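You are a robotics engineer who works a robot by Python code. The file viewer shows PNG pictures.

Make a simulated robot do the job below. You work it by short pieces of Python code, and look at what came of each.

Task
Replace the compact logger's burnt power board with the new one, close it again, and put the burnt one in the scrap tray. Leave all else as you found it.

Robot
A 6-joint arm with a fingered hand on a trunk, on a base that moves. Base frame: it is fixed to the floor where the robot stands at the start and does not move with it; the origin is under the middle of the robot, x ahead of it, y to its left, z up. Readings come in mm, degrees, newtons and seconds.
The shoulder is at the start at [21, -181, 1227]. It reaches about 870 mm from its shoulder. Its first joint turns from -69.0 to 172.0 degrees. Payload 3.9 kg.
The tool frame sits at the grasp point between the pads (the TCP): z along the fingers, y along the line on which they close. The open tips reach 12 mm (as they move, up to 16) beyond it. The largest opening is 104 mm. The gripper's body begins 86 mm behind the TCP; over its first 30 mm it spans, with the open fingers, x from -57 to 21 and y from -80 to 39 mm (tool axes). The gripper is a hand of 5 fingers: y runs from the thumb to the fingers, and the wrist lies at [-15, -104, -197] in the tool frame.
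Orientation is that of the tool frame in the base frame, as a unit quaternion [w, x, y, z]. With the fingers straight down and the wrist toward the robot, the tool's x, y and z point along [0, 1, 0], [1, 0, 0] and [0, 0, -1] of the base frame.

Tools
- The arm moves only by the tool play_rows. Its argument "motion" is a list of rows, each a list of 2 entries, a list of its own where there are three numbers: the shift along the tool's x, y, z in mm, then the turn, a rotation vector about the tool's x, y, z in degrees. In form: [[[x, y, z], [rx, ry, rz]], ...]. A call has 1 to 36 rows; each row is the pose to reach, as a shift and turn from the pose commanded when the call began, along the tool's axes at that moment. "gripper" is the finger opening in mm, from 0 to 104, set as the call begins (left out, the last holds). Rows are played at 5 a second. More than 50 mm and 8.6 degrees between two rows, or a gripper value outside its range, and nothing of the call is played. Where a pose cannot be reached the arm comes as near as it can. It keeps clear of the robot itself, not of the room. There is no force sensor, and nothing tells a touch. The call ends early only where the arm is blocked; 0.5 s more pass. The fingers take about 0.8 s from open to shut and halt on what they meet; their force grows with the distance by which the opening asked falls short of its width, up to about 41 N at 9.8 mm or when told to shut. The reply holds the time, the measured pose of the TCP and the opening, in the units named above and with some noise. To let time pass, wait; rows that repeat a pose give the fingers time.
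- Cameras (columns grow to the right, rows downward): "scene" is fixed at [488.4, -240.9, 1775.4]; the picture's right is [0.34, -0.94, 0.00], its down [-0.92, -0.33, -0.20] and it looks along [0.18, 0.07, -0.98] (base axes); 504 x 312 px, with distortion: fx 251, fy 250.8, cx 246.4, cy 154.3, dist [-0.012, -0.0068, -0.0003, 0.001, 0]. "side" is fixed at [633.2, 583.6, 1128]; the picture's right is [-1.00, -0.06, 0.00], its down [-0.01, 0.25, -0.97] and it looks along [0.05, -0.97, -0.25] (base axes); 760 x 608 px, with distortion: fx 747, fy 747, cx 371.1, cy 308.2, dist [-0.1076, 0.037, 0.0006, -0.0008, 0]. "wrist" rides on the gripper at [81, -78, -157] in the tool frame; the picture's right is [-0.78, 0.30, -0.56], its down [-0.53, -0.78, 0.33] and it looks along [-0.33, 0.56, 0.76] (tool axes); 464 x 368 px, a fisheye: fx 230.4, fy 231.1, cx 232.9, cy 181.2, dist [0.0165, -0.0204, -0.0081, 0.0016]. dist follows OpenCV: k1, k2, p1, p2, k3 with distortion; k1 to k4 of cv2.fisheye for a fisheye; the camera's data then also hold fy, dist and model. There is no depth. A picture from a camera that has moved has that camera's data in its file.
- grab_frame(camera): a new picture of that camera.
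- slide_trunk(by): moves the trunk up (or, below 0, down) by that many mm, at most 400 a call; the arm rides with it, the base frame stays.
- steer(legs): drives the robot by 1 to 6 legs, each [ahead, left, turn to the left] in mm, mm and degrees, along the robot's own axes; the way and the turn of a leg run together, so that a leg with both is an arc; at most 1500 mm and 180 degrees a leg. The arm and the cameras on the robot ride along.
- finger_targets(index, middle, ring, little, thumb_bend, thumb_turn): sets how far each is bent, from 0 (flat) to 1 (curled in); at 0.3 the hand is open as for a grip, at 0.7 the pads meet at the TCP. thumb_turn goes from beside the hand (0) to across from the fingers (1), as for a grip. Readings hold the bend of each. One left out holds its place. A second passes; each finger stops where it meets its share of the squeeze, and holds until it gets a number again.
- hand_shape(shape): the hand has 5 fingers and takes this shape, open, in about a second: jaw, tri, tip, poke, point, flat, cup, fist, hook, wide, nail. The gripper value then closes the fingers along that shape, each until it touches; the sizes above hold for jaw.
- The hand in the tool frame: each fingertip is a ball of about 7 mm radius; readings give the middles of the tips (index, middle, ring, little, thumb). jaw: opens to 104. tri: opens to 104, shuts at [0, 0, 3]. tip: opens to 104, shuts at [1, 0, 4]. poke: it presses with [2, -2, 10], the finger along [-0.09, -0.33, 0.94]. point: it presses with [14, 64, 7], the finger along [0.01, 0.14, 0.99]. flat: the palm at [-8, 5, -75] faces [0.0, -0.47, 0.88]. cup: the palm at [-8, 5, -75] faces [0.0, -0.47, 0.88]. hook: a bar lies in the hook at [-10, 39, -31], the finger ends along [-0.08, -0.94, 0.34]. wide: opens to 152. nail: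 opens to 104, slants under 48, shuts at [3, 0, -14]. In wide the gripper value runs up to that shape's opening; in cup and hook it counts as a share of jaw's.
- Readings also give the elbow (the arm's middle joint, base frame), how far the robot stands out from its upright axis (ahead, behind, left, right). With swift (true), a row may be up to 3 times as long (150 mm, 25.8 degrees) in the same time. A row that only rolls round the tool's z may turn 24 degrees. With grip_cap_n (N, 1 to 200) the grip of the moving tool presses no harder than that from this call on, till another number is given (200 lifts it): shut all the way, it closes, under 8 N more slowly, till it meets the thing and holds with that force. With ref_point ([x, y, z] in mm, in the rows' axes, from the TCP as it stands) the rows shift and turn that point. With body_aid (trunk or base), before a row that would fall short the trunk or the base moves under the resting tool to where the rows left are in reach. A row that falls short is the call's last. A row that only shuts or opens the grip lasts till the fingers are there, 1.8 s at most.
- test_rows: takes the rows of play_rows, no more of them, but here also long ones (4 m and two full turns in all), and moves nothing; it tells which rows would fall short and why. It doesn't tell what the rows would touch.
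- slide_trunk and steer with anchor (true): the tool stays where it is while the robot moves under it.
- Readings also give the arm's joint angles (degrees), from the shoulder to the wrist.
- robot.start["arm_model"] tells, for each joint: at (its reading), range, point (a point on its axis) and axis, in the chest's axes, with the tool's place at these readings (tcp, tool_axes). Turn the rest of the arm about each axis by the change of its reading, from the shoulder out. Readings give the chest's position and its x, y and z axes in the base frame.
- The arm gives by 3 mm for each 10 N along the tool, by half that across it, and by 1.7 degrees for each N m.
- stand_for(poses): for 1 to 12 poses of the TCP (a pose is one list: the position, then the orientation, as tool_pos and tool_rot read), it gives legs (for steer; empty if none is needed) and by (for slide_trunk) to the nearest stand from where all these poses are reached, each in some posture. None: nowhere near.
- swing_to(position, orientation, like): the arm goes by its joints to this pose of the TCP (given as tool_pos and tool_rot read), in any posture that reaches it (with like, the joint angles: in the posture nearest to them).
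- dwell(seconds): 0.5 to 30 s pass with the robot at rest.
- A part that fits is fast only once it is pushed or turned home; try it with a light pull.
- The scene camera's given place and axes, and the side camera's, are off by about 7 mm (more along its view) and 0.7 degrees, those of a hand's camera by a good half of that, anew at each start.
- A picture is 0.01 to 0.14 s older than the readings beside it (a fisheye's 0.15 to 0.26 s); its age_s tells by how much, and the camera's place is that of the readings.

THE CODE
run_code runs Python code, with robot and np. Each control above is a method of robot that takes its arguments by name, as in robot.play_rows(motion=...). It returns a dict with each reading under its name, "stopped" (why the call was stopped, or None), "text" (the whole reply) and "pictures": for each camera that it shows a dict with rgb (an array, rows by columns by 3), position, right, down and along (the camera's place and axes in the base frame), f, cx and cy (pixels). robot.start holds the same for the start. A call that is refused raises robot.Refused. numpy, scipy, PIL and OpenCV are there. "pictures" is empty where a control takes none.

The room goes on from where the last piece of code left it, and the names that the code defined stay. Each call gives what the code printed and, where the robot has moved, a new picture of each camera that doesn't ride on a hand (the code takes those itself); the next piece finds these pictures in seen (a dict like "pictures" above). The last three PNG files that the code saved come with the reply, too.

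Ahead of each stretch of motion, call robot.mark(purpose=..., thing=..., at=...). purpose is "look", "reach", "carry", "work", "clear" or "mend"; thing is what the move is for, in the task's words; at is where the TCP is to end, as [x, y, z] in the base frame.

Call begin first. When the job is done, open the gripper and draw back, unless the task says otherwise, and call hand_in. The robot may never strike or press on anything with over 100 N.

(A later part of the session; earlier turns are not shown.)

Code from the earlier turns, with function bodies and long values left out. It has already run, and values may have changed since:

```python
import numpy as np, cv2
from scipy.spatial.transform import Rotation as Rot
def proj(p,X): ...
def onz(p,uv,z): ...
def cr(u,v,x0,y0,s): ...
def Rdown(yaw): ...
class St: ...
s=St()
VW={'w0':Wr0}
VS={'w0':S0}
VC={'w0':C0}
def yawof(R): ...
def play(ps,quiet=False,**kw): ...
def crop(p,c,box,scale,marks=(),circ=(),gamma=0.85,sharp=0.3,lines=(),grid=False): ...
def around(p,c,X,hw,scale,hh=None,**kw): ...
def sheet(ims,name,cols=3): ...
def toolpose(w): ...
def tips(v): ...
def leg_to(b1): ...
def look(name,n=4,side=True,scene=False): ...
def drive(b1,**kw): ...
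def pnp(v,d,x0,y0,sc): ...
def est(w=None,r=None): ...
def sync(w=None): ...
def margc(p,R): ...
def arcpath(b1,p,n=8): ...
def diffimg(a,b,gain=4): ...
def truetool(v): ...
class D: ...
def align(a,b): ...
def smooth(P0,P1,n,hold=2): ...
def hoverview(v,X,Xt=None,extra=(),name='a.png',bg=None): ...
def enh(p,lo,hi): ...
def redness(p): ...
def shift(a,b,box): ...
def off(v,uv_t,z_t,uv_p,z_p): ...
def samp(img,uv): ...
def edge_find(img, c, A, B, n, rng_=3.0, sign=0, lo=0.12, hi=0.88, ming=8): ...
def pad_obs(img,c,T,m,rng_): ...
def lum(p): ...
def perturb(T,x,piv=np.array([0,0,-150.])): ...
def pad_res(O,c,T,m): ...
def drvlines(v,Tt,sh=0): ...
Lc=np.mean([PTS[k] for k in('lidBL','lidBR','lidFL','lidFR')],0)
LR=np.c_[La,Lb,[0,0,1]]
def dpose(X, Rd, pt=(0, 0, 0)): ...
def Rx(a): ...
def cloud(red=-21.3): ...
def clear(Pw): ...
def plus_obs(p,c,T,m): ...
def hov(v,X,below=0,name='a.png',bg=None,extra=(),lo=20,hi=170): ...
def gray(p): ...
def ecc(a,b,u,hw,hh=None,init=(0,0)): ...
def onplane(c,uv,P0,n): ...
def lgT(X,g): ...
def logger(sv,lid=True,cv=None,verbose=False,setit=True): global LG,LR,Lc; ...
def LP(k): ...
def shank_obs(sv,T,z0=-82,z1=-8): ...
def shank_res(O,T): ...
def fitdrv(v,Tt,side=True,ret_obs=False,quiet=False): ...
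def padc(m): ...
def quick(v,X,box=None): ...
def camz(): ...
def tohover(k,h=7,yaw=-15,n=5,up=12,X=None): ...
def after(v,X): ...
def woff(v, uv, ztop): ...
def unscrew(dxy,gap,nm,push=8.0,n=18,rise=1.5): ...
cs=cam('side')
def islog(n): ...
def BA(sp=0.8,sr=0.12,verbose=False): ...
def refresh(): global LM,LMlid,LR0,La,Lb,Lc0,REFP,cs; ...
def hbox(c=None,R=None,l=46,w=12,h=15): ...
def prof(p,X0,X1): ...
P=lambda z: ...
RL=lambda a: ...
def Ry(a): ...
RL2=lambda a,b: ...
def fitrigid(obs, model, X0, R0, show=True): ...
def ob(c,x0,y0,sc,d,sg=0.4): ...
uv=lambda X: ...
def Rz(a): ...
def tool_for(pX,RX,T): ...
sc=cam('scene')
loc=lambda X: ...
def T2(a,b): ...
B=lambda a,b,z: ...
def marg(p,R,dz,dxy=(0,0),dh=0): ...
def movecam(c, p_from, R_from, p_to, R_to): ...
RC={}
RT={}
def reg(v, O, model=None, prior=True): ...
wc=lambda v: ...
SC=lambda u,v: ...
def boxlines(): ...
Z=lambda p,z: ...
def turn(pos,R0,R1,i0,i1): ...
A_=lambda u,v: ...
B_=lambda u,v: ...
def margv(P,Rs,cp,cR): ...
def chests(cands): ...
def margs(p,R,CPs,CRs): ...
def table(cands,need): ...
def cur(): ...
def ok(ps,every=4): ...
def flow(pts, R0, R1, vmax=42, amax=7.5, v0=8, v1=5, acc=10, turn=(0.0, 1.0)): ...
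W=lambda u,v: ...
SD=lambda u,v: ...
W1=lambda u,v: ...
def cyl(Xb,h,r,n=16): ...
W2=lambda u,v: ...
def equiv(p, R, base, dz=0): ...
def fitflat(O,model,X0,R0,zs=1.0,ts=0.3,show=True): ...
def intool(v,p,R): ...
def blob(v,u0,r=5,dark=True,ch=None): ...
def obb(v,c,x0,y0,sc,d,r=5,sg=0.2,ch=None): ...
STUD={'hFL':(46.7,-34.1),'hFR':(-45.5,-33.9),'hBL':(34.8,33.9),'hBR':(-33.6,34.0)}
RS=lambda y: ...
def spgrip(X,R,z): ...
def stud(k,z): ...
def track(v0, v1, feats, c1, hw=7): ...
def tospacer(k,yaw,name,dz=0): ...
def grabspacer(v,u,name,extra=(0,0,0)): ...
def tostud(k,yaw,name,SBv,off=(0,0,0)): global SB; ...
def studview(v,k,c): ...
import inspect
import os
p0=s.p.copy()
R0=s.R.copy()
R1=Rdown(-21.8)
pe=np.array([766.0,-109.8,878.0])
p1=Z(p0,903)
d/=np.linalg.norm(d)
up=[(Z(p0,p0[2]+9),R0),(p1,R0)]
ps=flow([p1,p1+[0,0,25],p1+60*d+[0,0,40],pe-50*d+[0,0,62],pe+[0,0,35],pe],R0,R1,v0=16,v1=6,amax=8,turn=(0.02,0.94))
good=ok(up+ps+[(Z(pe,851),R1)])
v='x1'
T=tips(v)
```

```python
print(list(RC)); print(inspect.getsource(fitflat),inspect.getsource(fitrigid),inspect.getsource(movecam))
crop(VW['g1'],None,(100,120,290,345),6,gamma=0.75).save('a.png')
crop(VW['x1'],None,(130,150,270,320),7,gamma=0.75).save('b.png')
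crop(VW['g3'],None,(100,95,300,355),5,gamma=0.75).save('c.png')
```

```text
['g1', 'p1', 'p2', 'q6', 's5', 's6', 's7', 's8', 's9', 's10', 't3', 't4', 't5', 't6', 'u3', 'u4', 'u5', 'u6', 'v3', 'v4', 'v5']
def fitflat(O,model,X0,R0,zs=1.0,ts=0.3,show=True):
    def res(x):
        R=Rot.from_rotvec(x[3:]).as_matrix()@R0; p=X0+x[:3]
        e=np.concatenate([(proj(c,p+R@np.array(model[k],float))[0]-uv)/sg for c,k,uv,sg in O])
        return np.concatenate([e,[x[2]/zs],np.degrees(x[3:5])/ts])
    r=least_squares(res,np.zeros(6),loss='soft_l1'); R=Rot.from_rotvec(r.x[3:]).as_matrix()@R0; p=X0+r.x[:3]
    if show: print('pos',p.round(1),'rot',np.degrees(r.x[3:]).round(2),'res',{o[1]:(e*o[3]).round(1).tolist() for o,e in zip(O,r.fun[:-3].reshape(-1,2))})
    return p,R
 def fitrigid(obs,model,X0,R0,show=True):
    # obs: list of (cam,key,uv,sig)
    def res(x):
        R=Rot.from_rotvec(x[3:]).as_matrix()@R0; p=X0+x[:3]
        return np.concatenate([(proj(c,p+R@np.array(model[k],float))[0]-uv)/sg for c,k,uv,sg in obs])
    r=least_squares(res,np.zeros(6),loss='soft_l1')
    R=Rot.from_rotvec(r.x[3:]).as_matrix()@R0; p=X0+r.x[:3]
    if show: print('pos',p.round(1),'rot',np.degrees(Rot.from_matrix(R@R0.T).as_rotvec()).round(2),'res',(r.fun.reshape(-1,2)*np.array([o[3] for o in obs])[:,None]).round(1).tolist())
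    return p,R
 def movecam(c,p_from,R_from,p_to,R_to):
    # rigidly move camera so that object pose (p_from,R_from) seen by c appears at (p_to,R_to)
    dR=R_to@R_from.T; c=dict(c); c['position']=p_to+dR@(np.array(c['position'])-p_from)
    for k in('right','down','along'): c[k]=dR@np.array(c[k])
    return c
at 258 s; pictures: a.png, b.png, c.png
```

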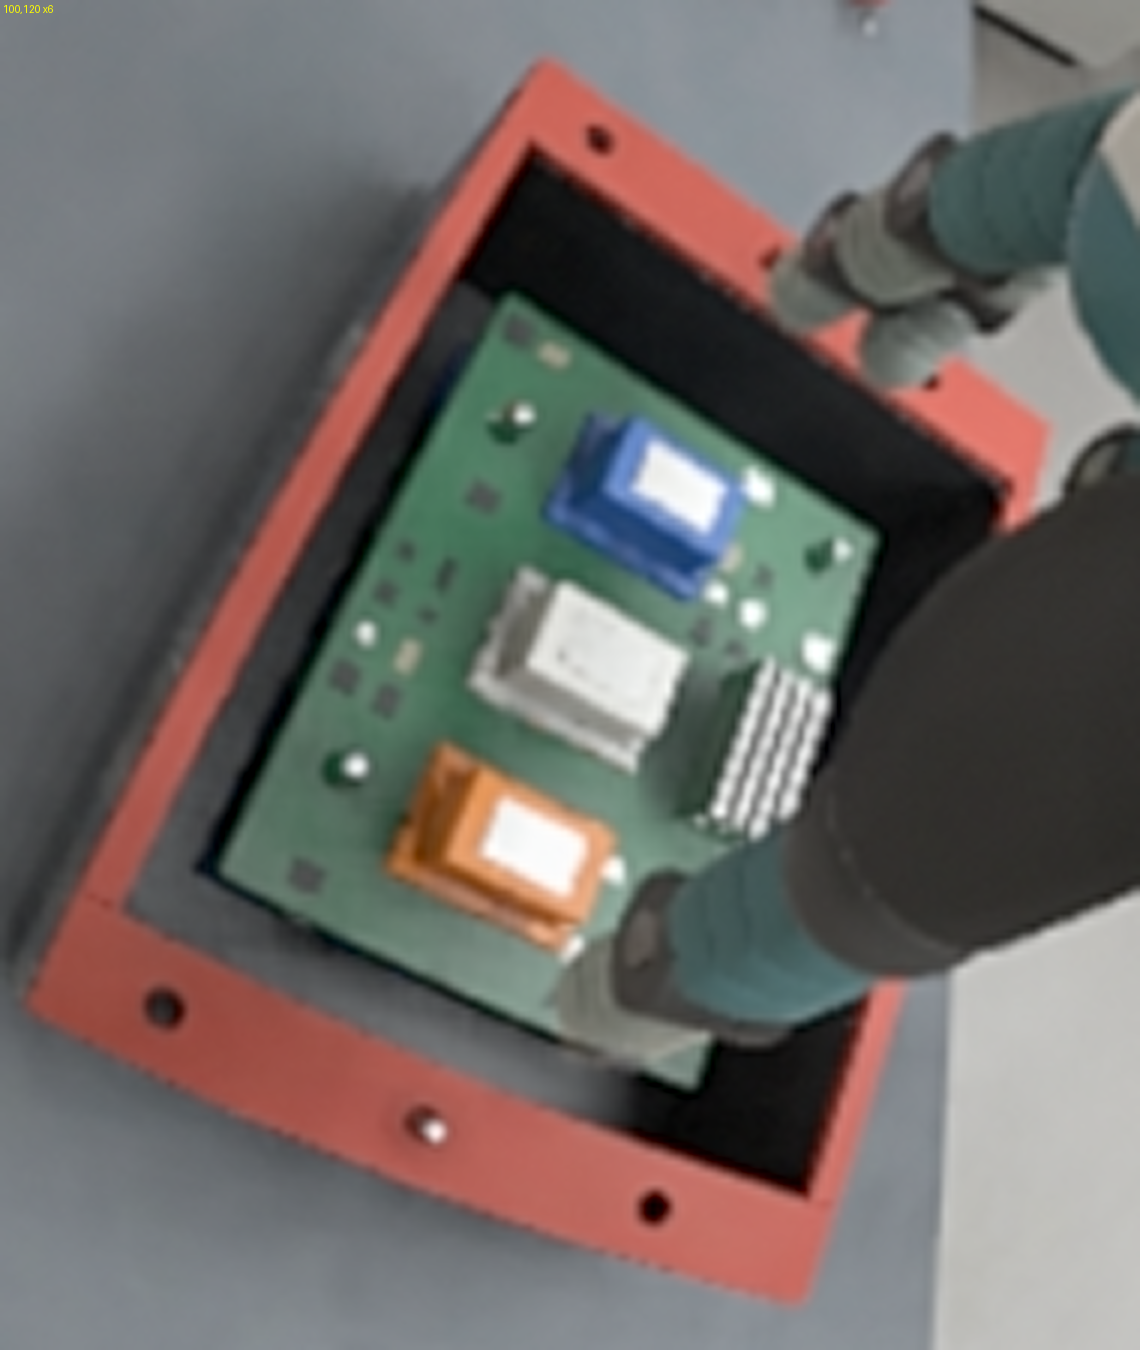

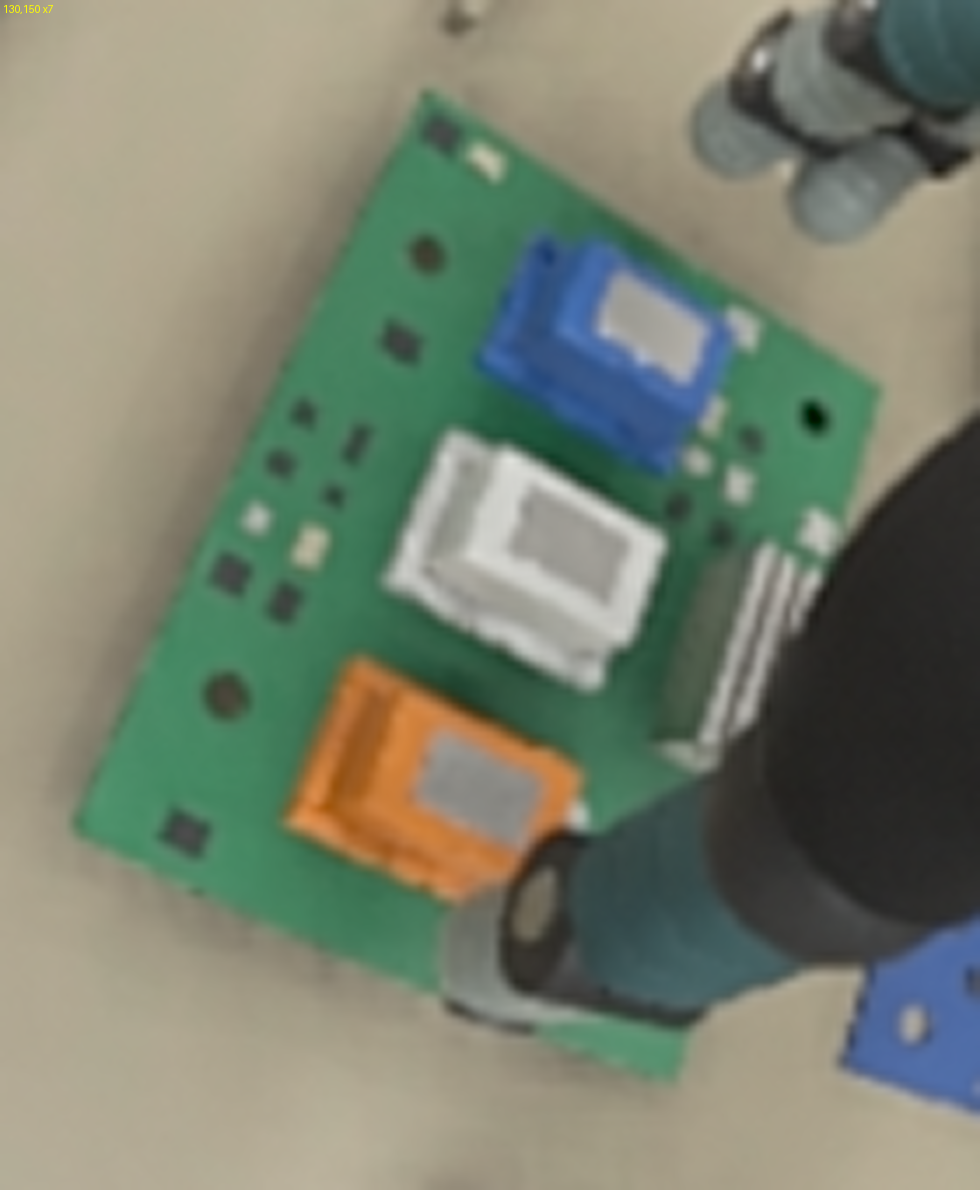

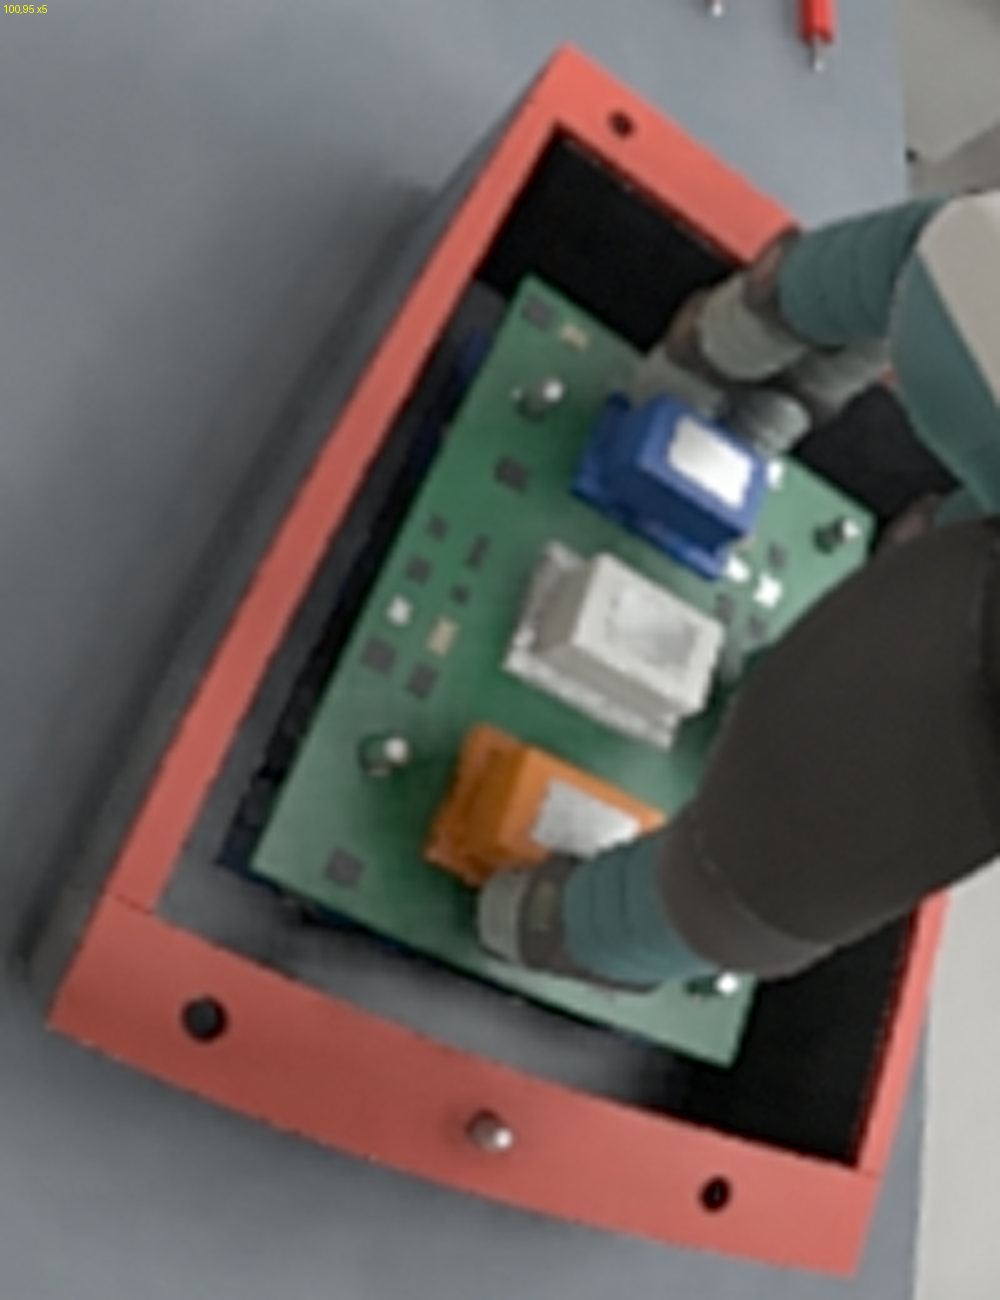

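```python
ZG=856.5
g1f={'cBR':(510,290),'cFR':(881,537),'cFL':(696,1090),'cBL':(217,868),'d1':(517,333),'d2':(483,497),'d3':(406,551),'d4':(386,594),'d5':(344,678),'d6':(387,701),'d7':(306,876),'w1':(365,633),'w2':(407,657),'w3':(554,353),'w4':(751,612)}
g3f={'cBR':(528,275),'cFR':(876,517),'cFL':(731,1066),'cBL':(251,864),'d1':(538,312),'d2':(511,473),'d3':(437,526),'d4':(418,570),'d5':(379,656),'d6':(422,681),'d7':(344,868),'w1':(399,610),'w2':(443,636),'w3':(572,333),'w4':(767,592)}
c=wc('g1'); O=ob(c,100,120,6,{'hBL':(164,1008),'hFL':(653,1208),'hBR':(599,139),'pL':(432,1128),'sBL':(355,766),'sBR':(522,414),'sFR':(840,549)},0.25)+ob(c,100,120,6,{'oBL':(24,1003),'oFL':(803,1304),'oBR':(546,55),'oFR':(1051,425),'iBL':(124,908),'iFL':(808,1196),'iBR':(532,145),'iFR':(1010,487)},0.6)
c1=reg('g1',O)
c=wc('g3'); O=ob(c,100,95,5,{'hBL':(204,1018),'hFL':(715,1193),'hBR':(621,125),'pL':(498,1136),'sBL':(396,749),'sBR':(552,391),'sFR':(848,529),'sFL':(727,984)},0.25)+ob(c,100,95,5,{'oBL':(47,1022),'oFL':(853,1276),'oBR':(567,42),'iBL':(155,912),'iFL':(857,1168),'iBR':(558,121)},0.6)
FE3=[(o[1],o[2],o[3]) for o in O]
c3=reg('g3',O)
GM={}
for k in g1f:
    zz=ZG+(0 if k[0]=='c' else 0.5)
    a=loc(onz(c1,cr(*g1f[k],100,120,6),zz)[0]); b=loc(onz(c3,cr(*g3f[k],100,95,5),zz)[0]); GM[k]=[*((a+b)/2)[:2],zz-ZG]
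    print(k,a[:2],b[:2])
x1f={'cBR':(428,88),'cFR':(882,388),'cFL':(677,1083),'cBL':(75,826),'d1':(441,133),'d2':(401,342),'d3':(305,414),'d4':(281,464),'d5':(231,574),'d6':(284,603),'d7':(185,833),'w1':(257,518),'w2':(311,547),'w3':(486,162),'w4':(738,484)}
c=wc('x1'); O=ob(c,130,150,7,x1f,0.35)
X0=np.array([766,-113,839.5]); RG0=Rz(-21.8+128)@LR
pg,Rg=fitflat(O,GM,X0,RG0,zs=3,ts=0.5)
for k,u in {'hBR':(427,254),'hBL':(226,696),'hFR':(814,417)}.items():
    X=onz(c,cr(*u,130,150,7),pg[2])[0]; print(k,((X-pg)@Rg).round(1),STUD[k])
tp,tR=toolpose('x1'); print('tool in board now',((tp-pg)@Rg).round(1),yawof(Rg.T@tR)); print('g3',loc(RT['g3'][0])[:2],RT['g3'][0][2]-ZG,yawof(LR.T@RT['g3'][1]))
```

```text
g1 box seen off by [-0.33 -0.64  2.81] [-0.07 -0.04  0.18] res {'hBL': [-0.2, -0.3], 'hFL': [0.1, -0.1], 'hBR': [0.0, 0.1], 'pL': [0.2, -0.1], 'sBL': [-0.2, 0.2], 'sBR': [0.0, 0.0], 'sFR': [0.0, 0.2], 'oBL': [-0.3, 0.7], 'oFL': [0.1, 0.6], 'oBR': [-0.3, -0.4], 'oFR': [0.3, 0.1], 'iBL': [0.6, 0.3], 'iFL': [-0.9, -0.4], 'iBR': [0.4, 0.1], 'iFR': [-0.1, -1.0]}
 tool in box [ 1.2  4.1 36.4] z 919.6 true-cmd [-210.58 -363.05   41.58] [  -0.46    0.22 -105.75]
g3 box seen off by [-0.85 -0.05 -0.84] [0.05 0.09 0.12] res {'hBL': [-0.1, -0.1], 'hFL': [0.0, 0.0], 'hBR': [0.0, -0.2], 'pL': [0.5, -0.6], 'sBL': [-0.3, 0.3], 'sBR': [-0.1, -0.2], 'sFR': [0.1, 0.2], 'sFL': [-0.0, 0.3], 'oBL': [-0.1, 0.4], 'oFL': [-0.1, 0.1], 'oBR': [-0.3, -0.1], 'iBL': [1.4, 0.1], 'iFL': [-1.0, -0.5], 'iBR': [0.7, 0.9]}
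 tool in box [ -0.3   5.2 -14.3] z 868.9 true-cmd [-210.72 -364.94   -9.06] [  -0.44    0.1  -106.22]
cBR [-58.4  45. ] [-57.9  45.2]
cFR [-58.2 -46.4] [-58.8 -46. ]
cFL [ 58.7 -45.9] [ 58.7 -45.8]
cBL [57.9 45.2] [58.2 44.7]
d1 [-51.2  40.1] [-51.7  40.4]
d2 [-19.6  32.1] [-19.7  32.3]
d3 [-3.6 40. ] [-3.7 40.2]
d4 [ 4.8 39.8] [ 4.7 40. ]
d5 [21.  39.9] [20.6 39.9]
d6 [20.8 31.9] [20.7 32. ]
d7 [52.6 32. ] [52.7 31.8]
w1 [12.5 40. ] [12.3 40. ]
w2 [12.5 32. ] [12.4 31.7]
w3 [-52.   32.1] [-52.2  32.7]
w4 [-27.9 -24. ] [-27.6 -24. ]
pos [ 765.1 -115.7  836.8] rot [ 0.27 -0.06  0.35] res {'cBR': [0.1, -0.5], 'cFR': [0.8, -0.1], 'cFL': [0.0, 0.2], 'cBL': [-0.2, -0.3], 'd1': [-0.2, 0.3], 'd2': [-0.0, 0.1], 'd3': [0.1, -0.3], 'd4': [0.0, 0.4], 'd5': [0.0, 0.1], 'd6': [0.1, 0.1], 'd7': [0.3, -0.2], 'w1': [-0.0, -0.1], 'w2': [-0.1, 0.1], 'w3': [-0.2, -0.2], 'w4': [-0.6, 0.2]}
hBR [-34.   34.1  -0.1] (-33.6, 34.0)
hBL [34.9 34.  -0.2] (34.8, 33.9)
hFR [-45.8 -34.1   0.2] (-45.5, -33.9)
tool in board now [-0.9  4.3 42.4] -179.57229816665108
g3 [-0.3  5.2] 12.437170508900863 -179.93200755973555
at 258 s; pictures: none, as the robot has not moved
```

```python
R=Rz(-0.3)@s.R; pg_=s.p+Rg@[0.7,0.6,0]+[0,0,-29.6]
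robot.mark(purpose='reach',thing='green board',at=pg_.round(1).tolist())
play([(pg_+[0,0,d],R) for d in (22,11,3,0,0)])
look('x2',3,True)
def trackm(v0,v1,feats,model,pose0,pose1,hw=5,c0=None,c1=None):
    a,b=gray(VW[v0]),gray(VW[v1]); O=[]; c0=c0 or wc(v0); c1=c1 or wc(v1)
    for k,u,sg in feats:
        m=np.array(model[k],float); d0=proj(c1,pose1[0]+pose1[1]@m)[0]-proj(c0,pose0[0]+pose0[1]@m)[0]
        try: d,cc=ecc(a,b,u,hw,hw,d0)
        except Exception: continue
        if cc>0.9: O.append((c1,k,u+d,sg))
    return O
FG=[(o[1],o[2],o[3]) for o in O]; PGB=(pg,Rg)
O2=trackm('x1','x2',FG,GM,PGB,PGB); p2,R2=fitflat(O2,GM,pg,Rg,zs=3,ts=0.5)
tp,tR=toolpose('x2'); print('tool in board now',((tp-p2)@R2).round(1),yawof(R2.T@tR))
sheet([crop(VW[k],None,(120,130,300,330),4.4,gamma=0.75) for k in ['g2','x2']],'a.png',2)
T=tips('x2'); around(VS['x2'],cs,[766,-110,850],80,8,50,gamma=0.8,circ=[(t,7) for t in T[[0,1,4]]]).save('b.png')
```

```text
t 259.1 stop None pos [ 765.7 -111.2  848.1] err [ 0.13 -2.21 -0.3 ] rerr [-0.48 -0.32  0.08] yaw -22.0 w 91.2 q [8.3, -6.7, 0.0, 90.0, -10.9, -61.1, 6.1]
x2 tool [ 764.72 -110.65  848.7 ] minus cmd [-0.85 -1.66  0.3 ] [-0.36 -0.23  0.13]
pos [ 763.  -114.4  837.8] rot [-0.27  0.29 -0.01] res {'cBR': [-0.2, -0.6], 'cBL': [0.2, -0.1], 'd4': [0.0, 0.4], 'w1': [-0.1, 0.0], 'w2': [-0.1, -0.1], 'w3': [0.3, -0.0], 'w4': [-0.1, 0.3]}
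tool in board now [-0.2  4.1 10.9] -179.4415729608307
crop 197 343 8
at 259 s; pictures: scene, side, a.png, b.png
```

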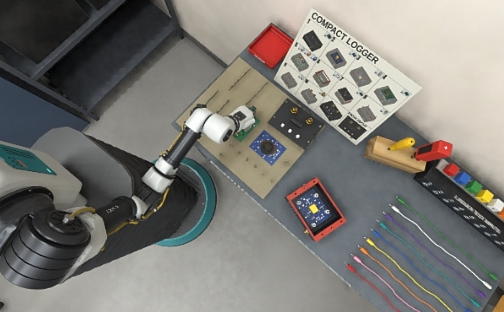

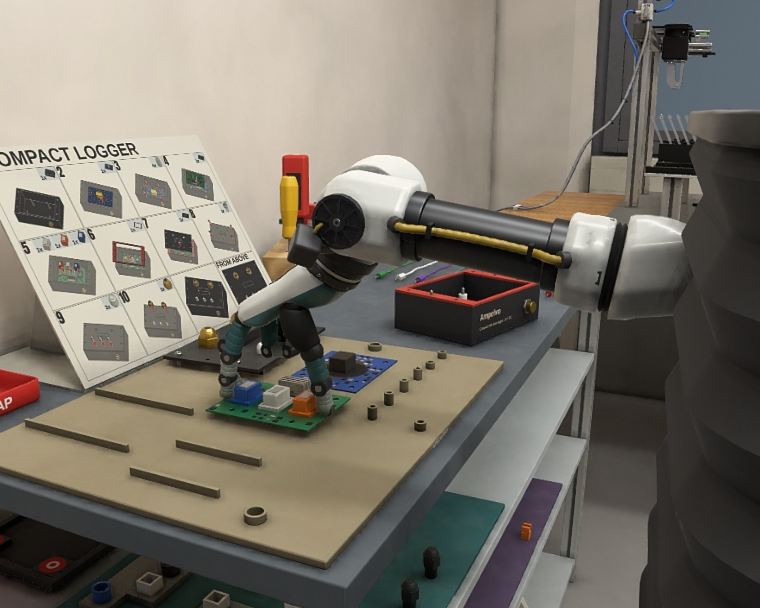

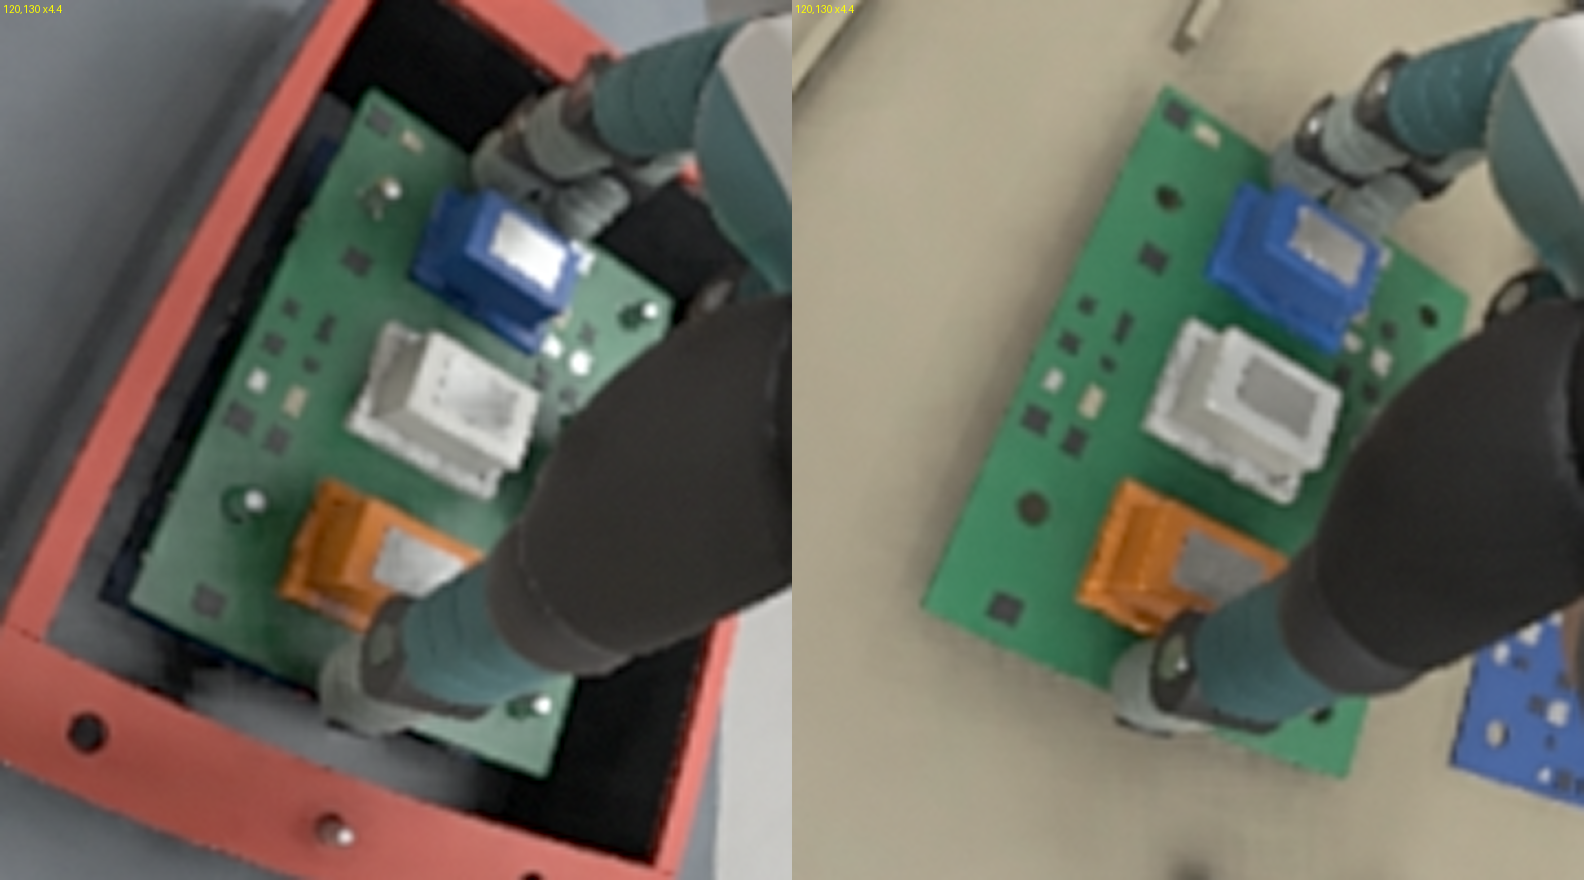

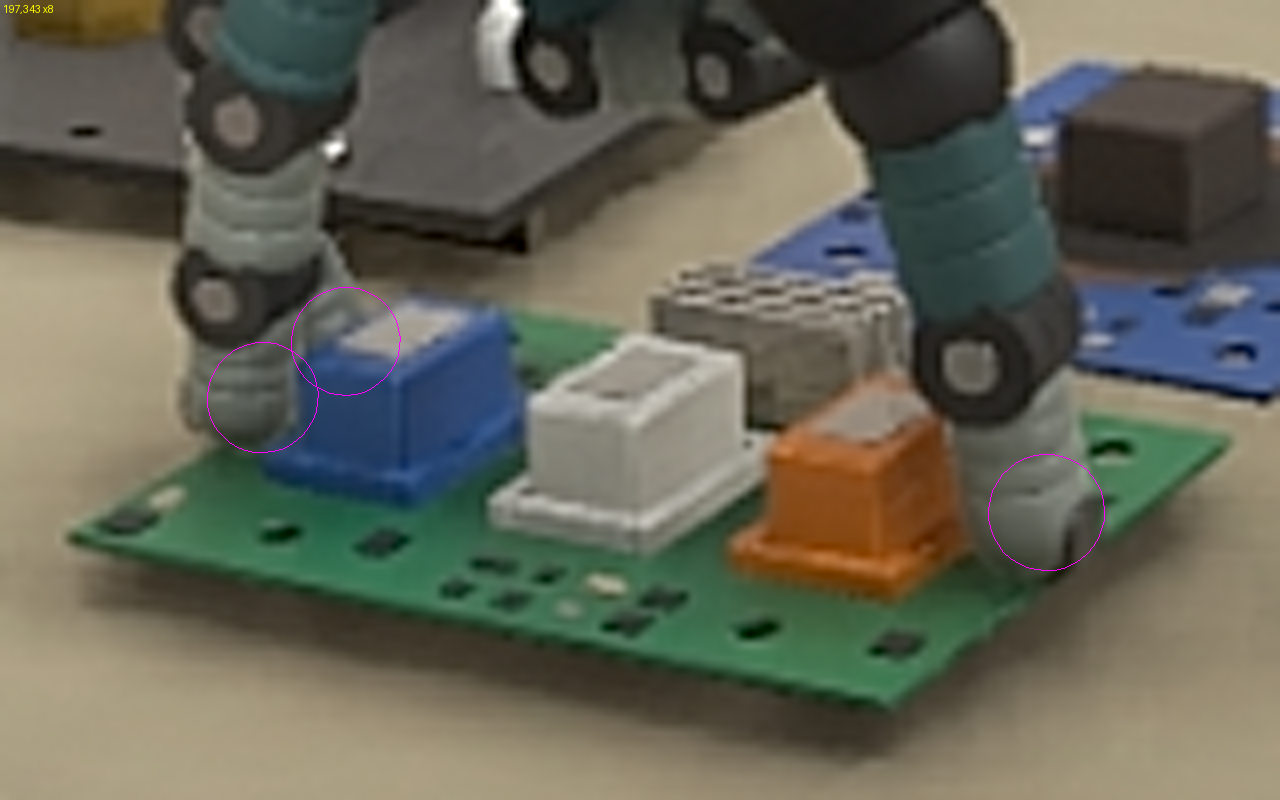

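```python
R=s.R.copy(); pg_=s.p+[0,0,1.5]
robot.mark(purpose='reach',thing='green board',at=pg_.round(1).tolist())
play([(pg_,R)]*5,gripper=76,grip_cap_n=10)
print(s.last['fingertips'])
robot.mark(purpose='carry',thing='green board',at=(pg_+[0,0,22]).round(1).tolist())
play([(pg_+[0,0,d],R) for d in (3,9,16,22,22)])
look('x3',5,True); v='x3'
tp2,tR2=toolpose('x2'); tp,tR=toolpose(v); P3=(tp+tR@tR2.T@(p2-tp2)-[0,0,1.5],tR@tR2.T@R2)
O3=trackm('x1',v,FG,GM,PGB,P3); p3,R3=fitflat(O3,GM,*P3,zs=3,ts=1.5)
print('tool in board now',((tp-p3)@R3).round(1),yawof(R3.T@tR),'board tilt',np.degrees(R3[2,:2]).round(2))
sheet([crop(VW[k],None,(120,130,300,330),4.4,gamma=0.75) for k in ['g5','x3']],'a.png',2)
T=tips(v); around(VS[v],cs,[766,-110,865],80,8,50,gamma=0.8,lines=[[p3+R3@np.array(GM[k]) for k in ['cBL','cBR','cFR','cFL','cBL']]]).save('b.png')
```

```text
t 260.3 stop None pos [ 765.1 -110.   849.7] err [-0.47 -1.01 -0.2 ] rerr [-0.22  0.13  0.18] yaw -21.9 w 85.6 q [8.3, -6.9, 0.0, 90.4, -10.8, -61.9, 5.9]
[[9.5, 48.9, 3.6], [-8.9, 49.3, 4.2], [-24.4, -7.2, -59.8], [-35.6, -8.0, -65.7], [-0.2, -49.2, 3.3]]
t 261.8 stop None pos [ 766.5 -110.2  869.4] err [ 0.93 -1.21 -2.5 ] rerr [-0.16  0.03  0.18] yaw -21.9 w 79.9 q [8.7, -7.1, 0.0, 93.8, -10.7, -65.6, 5.2]
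x3 tool [ 764.86 -110.39  870.28] minus cmd [-0.71 -1.41 -1.63] [-0.23  0.02  0.14]
pos [ 764.2 -114.9  855.6] rot [ 0.94 -0.79  0.16] res {'cFL': [-0.2, 0.5], 'cBL': [-0.4, 0.0], 'd1': [-0.6, 0.3], 'd3': [-0.2, 0.1], 'd5': [0.4, 0.5], 'd7': [0.5, -0.4], 'w1': [0.0, -0.0], 'w2': [0.2, -0.2], 'w3': [0.0, -0.4], 'w4': [0.2, -0.2]}
tool in board now [ 1.   4.7 14.6] -179.27762739996584 board tilt [0.1 1.1]
crop 197 329 8
at 262 s; pictures: scene, side, a.png, b.png
```

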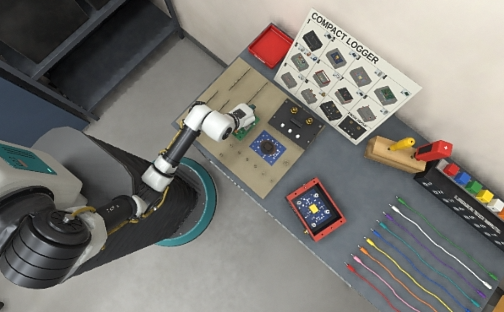

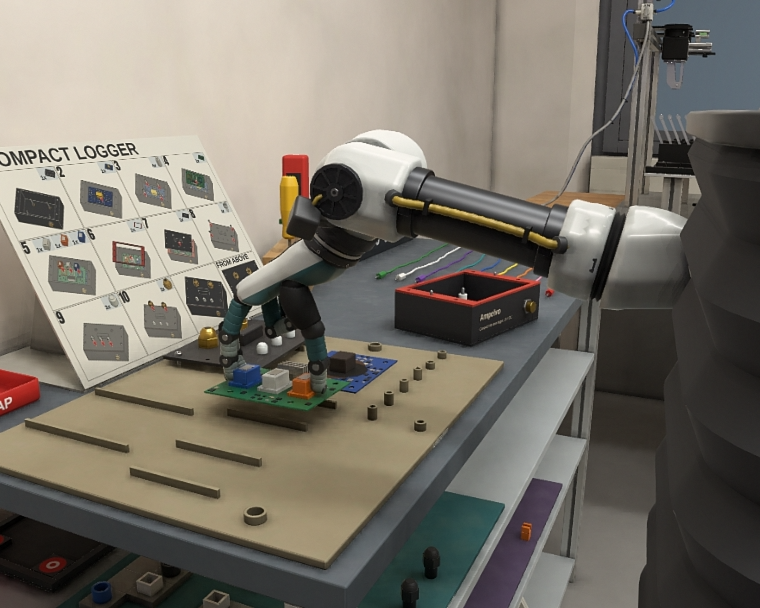

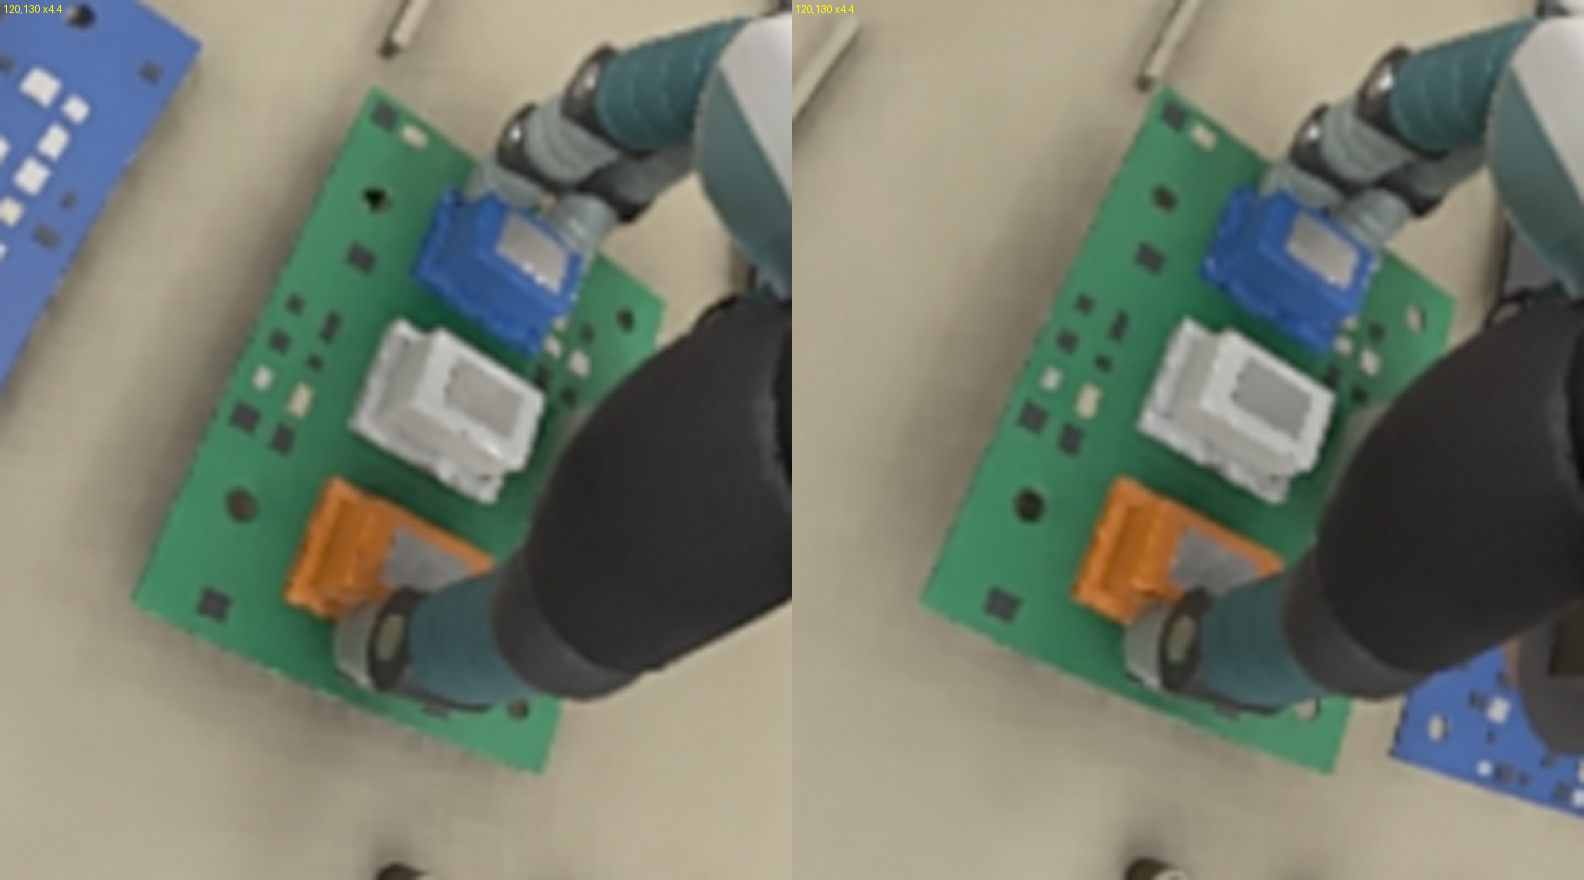

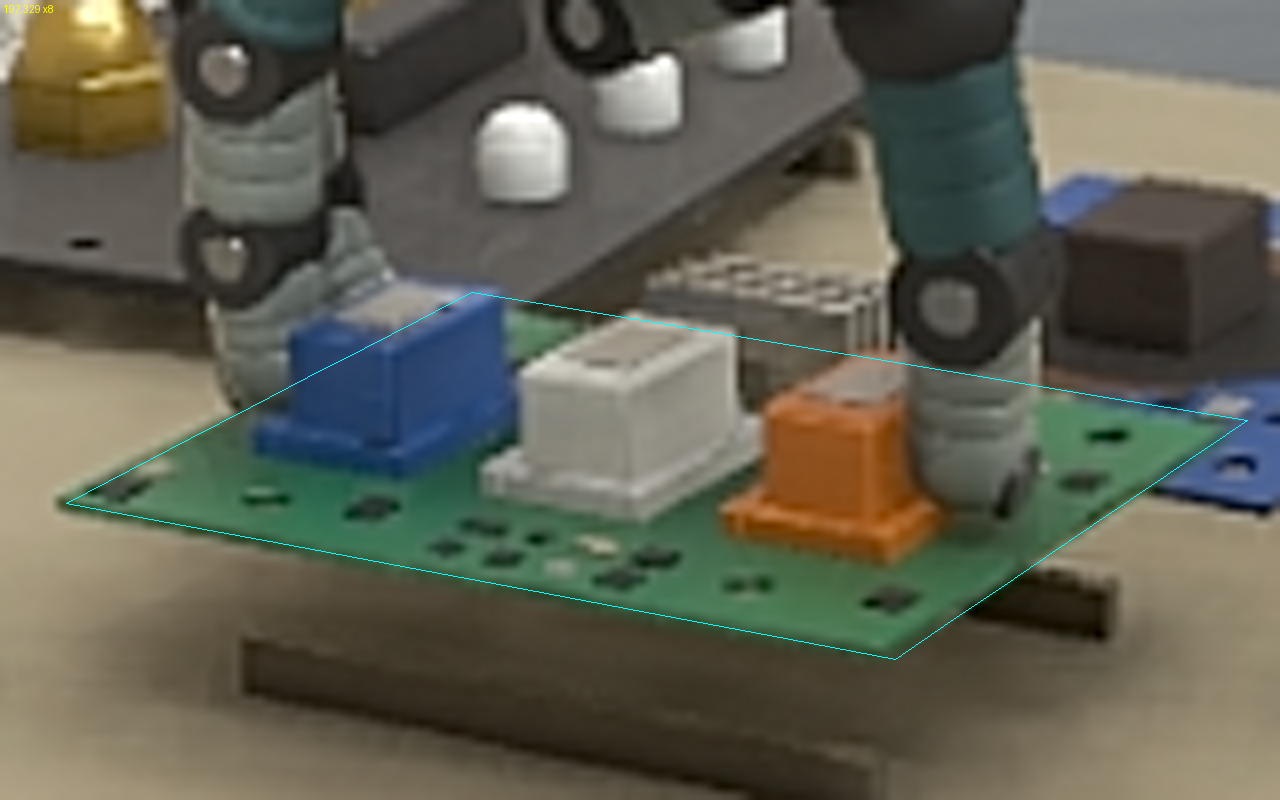

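```python
for k in STUD: GM[k]=[*STUD[k],0]
GM['hBR']=[-34,34.05,0]; GM['hFR']=[-45.8,-34.05,0]
s1={'hBR':(281,604),'hBL':(757,702),'hFL':(1112,521),'d7':(899,716),'d2':(384,613),'w2':(605,657),'cBL':(888,775),'cBR':(70,605)}
s3={'hBR':(266,497),'hBL':(749,585),'hFL':(1108,435),'d7':(891,598),'d2':(371,507),'w2':(597,545),'cBL':(886,648),'cBR':(53,498)}
OS=[]
pf=np.array([765.1,-115.0,839.0]); Rf=Rz(yawof(Rg)-yawof(LR))@LR
for k in s1:
    e=np.array(cr(*s1[k],197,334,8))-proj(cs,pf+Rf@np.array(GM[k]))[0]; print(k,e.round(1))
    OS.append((cs,k,np.array(cr(*s3[k],197,329,8))-e,0.25))
ps_,Rs_=fitflat(OS,GM,pf+[0,0,18],Rf,zs=5,ts=5); print('side only tilt',np.degrees(Rs_[2,:2]).round(2))
O3b=ob(wc('x3'),120,130,4.4,{'hBR':(1164-792,198),'hBL':(1029-792,506),'hFR':(1414-792,319),'cFR':(1457-792,297),'w4':(1369-792,362)},0.35)
p3,R3=fitflat(O3+O3b,GM,*P3,zs=5,ts=5); print('wrist only tilt',np.degrees(R3[2,:2]).round(2),((tp-p3)@R3).round(1))
```

```text
hBR [0.  1.1]
hBL [-0.8  1.4]
hFL [-0.5  1. ]
d7 [-0.6  1.1]
d2 [-0.3  0.9]
w2 [-0.8  1. ]
cBL [-0.2  1.8]
cBR [0.3 1.4]
pos [ 765.  -111.5  858.4] rot [ 2.63 -0.44  0.32] res {'hBR': [0.1, 0.2], 'hBL': [0.1, 0.0], 'hFL': [-0.1, 0.0], 'd7': [0.4, -0.1], 'd2': [0.0, -0.1], 'w2': [-0.2, -0.0], 'cBL': [-0.3, 0.1], 'cBR': [-0.0, -0.0]}
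side only tilt [0.54 2.61]
pos [ 764.  -114.6  855.7] rot [ 1.8  -0.57  0.09] res {'cFL': [-0.5, 0.7], 'cBL': [-0.4, 0.1], 'd1': [-0.7, 0.4], 'd3': [-0.2, 0.1], 'd5': [0.4, 0.4], 'd7': [0.5, -0.3], 'w1': [0.0, -0.1], 'w2': [0.2, -0.3], 'w3': [-0.1, -0.3], 'w4': [-0.3, -0.1], 'hBR': [0.1, -0.1], 'hBL': [0.7, -0.1], 'hFR': [0.3, -0.5], 'cFR': [0.9, 0.3]}
wrist only tilt [0.62 1.82] [ 0.9  4.7 14.4]
at 262 s; pictures: none, as the robot has not moved
```

```python
def tilted(yaw,ta,tb):
    # board axes: a rises by ta, b rises by tb (deg)
    return Rz(yaw-yawof(LR))@LR@Rot.from_rotvec(np.radians([tb,-ta,0])).as_matrix()
print(np.linalg.det(LR),LR)
Rb=tilted(yawof(R3),0.55,2.3); print(np.degrees(Rb[2,:2]))
GT=(tR.T@(p3-tp),tR.T@Rb)   # board in tool
R1,pe=LR@GT[1].T,None
pe=B(0,0,872.0)-R1@GT[0]+[1.2,0.8,0]
p0=s.p.copy(); R0=s.R.copy(); d=(pe-p0)*[1,1,0]; d/=np.linalg.norm(d)
pm=pe+[0,0,26]
ps=flow([p0,p0+[0,0,55],p0+70*d+[0,0,75],pm-50*d+[0,0,40],pm+[0,0,35],pm],R0,R1,vmax=34,amax=6.5,v0=8,v1=9,acc=7,turn=(0.04,0.86))+[(pe+[0,0,z],R1) for z in (17,9,3,0)]
for p,R in ps:
    cb=np.array([loc(p+R@(GT[0]+GT[1]@np.array(GM[k]))) for k in ['cBL','cBR','cFR','cFL']]); print(p.round(0),round(yawof(R)),'board z',round(cb[:,2].min()+Lc[2]),'a',cb[:,0].min().round(),cb[:,0].max().round(),'b',cb[:,1].min().round(),cb[:,1].max().round())
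ok(ps+[(pe-[0,0,18],R1)])
```

```text
-0.9999999999999998 [[ 0.61  0.79  0.  ]
 [ 0.79 -0.61  0.  ]
 [ 0.    0.    1.  ]]
[0.55 2.3 ]
[ 765. -110.  883.] -22 board z 866 a 352.0 472.0 b -120.0 17.0
[ 760. -118.  899.] -24 board z 882 a 344.0 461.0 b -118.0 17.0
[ 750. -136.  913.] -30 board z 895 a 328.0 435.0 b -112.0 16.0
[ 738. -157.  921.] -37 board z 904 a 311.0 405.0 b -105.0 15.0
[ 727. -176.  927.] -43 board z 910 a 286.0 385.0 b -105.0 19.0
[ 716. -195.  931.] -50 board z 914 a 258.0 370.0 b -106.0 26.0
[ 706. -213.  934.] -56 board z 917 a 233.0 354.0 b -107.0 31.0
[ 696. -230.  936.] -62 board z 920 a 209.0 339.0 b -108.0 36.0
[ 686. -248.  938.] -69 board z 922 a 186.0 323.0 b -107.0 40.0
[ 676. -265.  940.] -75 board z 924 a 164.0 306.0 b -105.0 43.0
[ 666. -282.  941.] -82 board z 925 a 143.0 289.0 b -103.0 45.0
[ 656. -299.  942.] -88 board z 926 a 122.0 270.0 b -99.0 46.0
[ 646. -317.  943.] -95 board z 927 a 103.0 250.0 b -94.0 46.0
[ 636. -335.  944.] -101 board z 928 a 84.0 229.0 b -89.0 46.0
[ 625. -354.  944.] -107 board z 929 a 64.0 206.0 b -82.0 45.0
[ 614. -374.  944.] -114 board z 929 a 45.0 181.0 b -74.0 43.0
[ 601. -396.  943.] -120 board z 928 a 24.0 153.0 b -66.0 41.0
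[ 587. -420.  941.] -127 board z 927 a 2.0 121.0 b -56.0 39.0
[ 575. -442.  938.] -129 board z 923 a -22.0 96.0 b -51.0 40.0
[ 565. -459.  932.] -129 board z 918 a -42.0 76.0 b -48.0 43.0
[ 558. -470.  923.] -129 board z 909 a -54.0 63.0 b -46.0 45.0
[ 557. -473.  912.] -129 board z 898 a -57.0 60.0 b -46.0 46.0
[ 557. -473.  903.] -129 board z 889 a -57.0 60.0 b -46.0 46.0
[ 557. -473.  895.] -129 board z 881 a -57.0 60.0 b -46.0 46.0
[ 557. -473.  889.] -129 board z 875 a -57.0 60.0 b -46.0 46.0
[ 557. -473.  886.] -129 board z 872 a -57.0 60.0 b -46.0 46.0
min margin 11 end q [ 28.  29.  47. -12. -85.  96.] max dq 7.0 every row is in reach
at 262 s; pictures: scene, side
```

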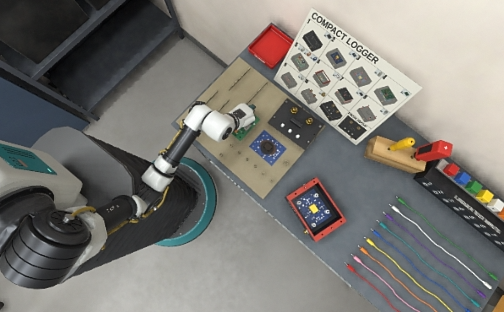

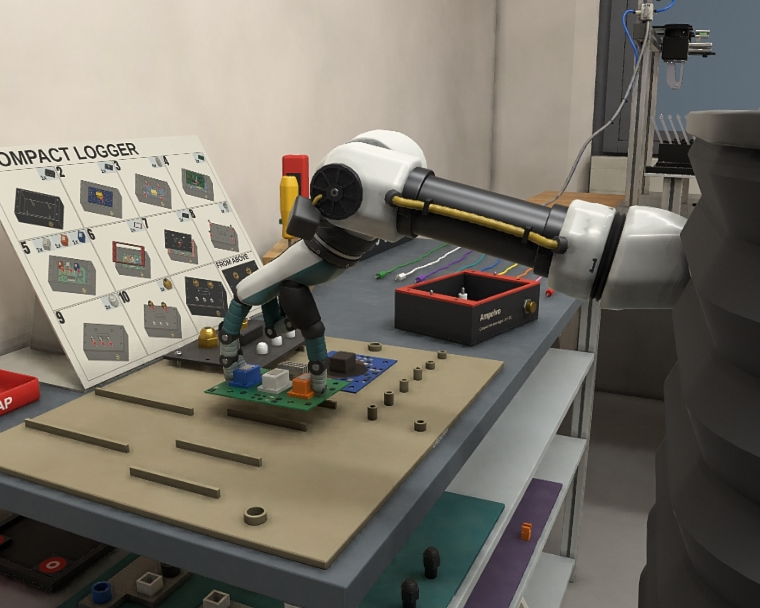

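```python
robot.mark(purpose='carry',thing='green board',at=(pe-[0,0,15]).round(1).tolist())
play(ps+[ps[-1]]*2)
look('x4',5,True,True); v='x4'
FG3=[(o[1],o[2],o[3]) for o in O3+O3b]
def boardview(v):
    global PGB
    c=reg(v,track('g3',v,[f for f in FE3 if f[0][0]!='s'],wc(v))); tp_,tR_=RT[v]
    P=(tp_+tR_@GT[0],tR_@GT[1])
    O=trackm('x3',v,FG3,GM,(p3,R3),P,c1=c,hw=4); p,R=fitflat(O,GM,*P,zs=3,ts=1.5)
    print('board',loc(p)[:2].round(2),'z',p[2].round(1),'yaw',round(yawof(R)-yawof(LR),2),'tilt',np.degrees(R[2,:2]).round(2))
    for k in STUD:
        X=p+R@np.array(GM[k]); print(k,(loc(X)[:2]-STUD[k]).round(1),X[2].round(1))
    crop(VW[v],c,(110,100,300,345),5,gamma=0.75,marks=[stud(k[1:],865) for k in STUD]).save('a.png')
    around(VS[v],cs,Lc+[0,0,-8],75,9,32,gamma=0.7,lines=[[p+R@np.array(GM[k]) for k in ['cBL','cBR','cFR','cFL','cBL']]]).save('b.png')
    return p,R
p4,R4=boardview(v)
```

```text
t 268.1 stop None pos [ 557.5 -473.7  886.4] err [ 0.58 -0.92 -0.  ] rerr [-0.16 -0.13  0.17] yaw -128.4 w 79.2 q [26.3, 30.4, 0.0, 53.6, -10.3, -89.8, 95.6]
x4 tool [ 556.24 -474.32  887.41] minus cmd [-0.69 -1.54  1.01] [-0.14 -0.04  0.14]
x4 box seen off by [-0.68 -0.19  1.25] [-0.01  0.    0.07] res {'hBL': [-0.2, -0.0], 'hFL': [0.1, 0.0], 'hBR': [-0.0, -0.0], 'iBL': [1.0, 0.0], 'iFL': [-0.8, -0.6], 'iBR': [0.4, 0.5]}
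 tool in box [1.1 6.1 3. ] z 886.2 true-cmd [-0.01 -1.36 -0.24] [-0.13 -0.04  0.07]
pos [ 553.1 -471.3  872.9] rot [ 0.86  0.96 -0.22] res {'d3': [-0.2, -0.2], 'd7': [-0.1, -0.3], 'w1': [-0.1, 0.4], 'w2': [0.1, 0.3], 'w4': [-0.0, 0.0], 'hBR': [-0.0, -0.6], 'hBL': [0.6, 0.0]}
board [1.  1.3] z 872.9 yaw -0.15 tilt [ 0.01 -1.17]
hFL [1.1 1.4] 873.6
hFR [0.8 1.1] 873.6
hBL [1.  1.4] 872.2
hBR [0.6 1.3] 872.2
crop 394 256 9
at 268 s; pictures: scene, side, a.png, b.png
```

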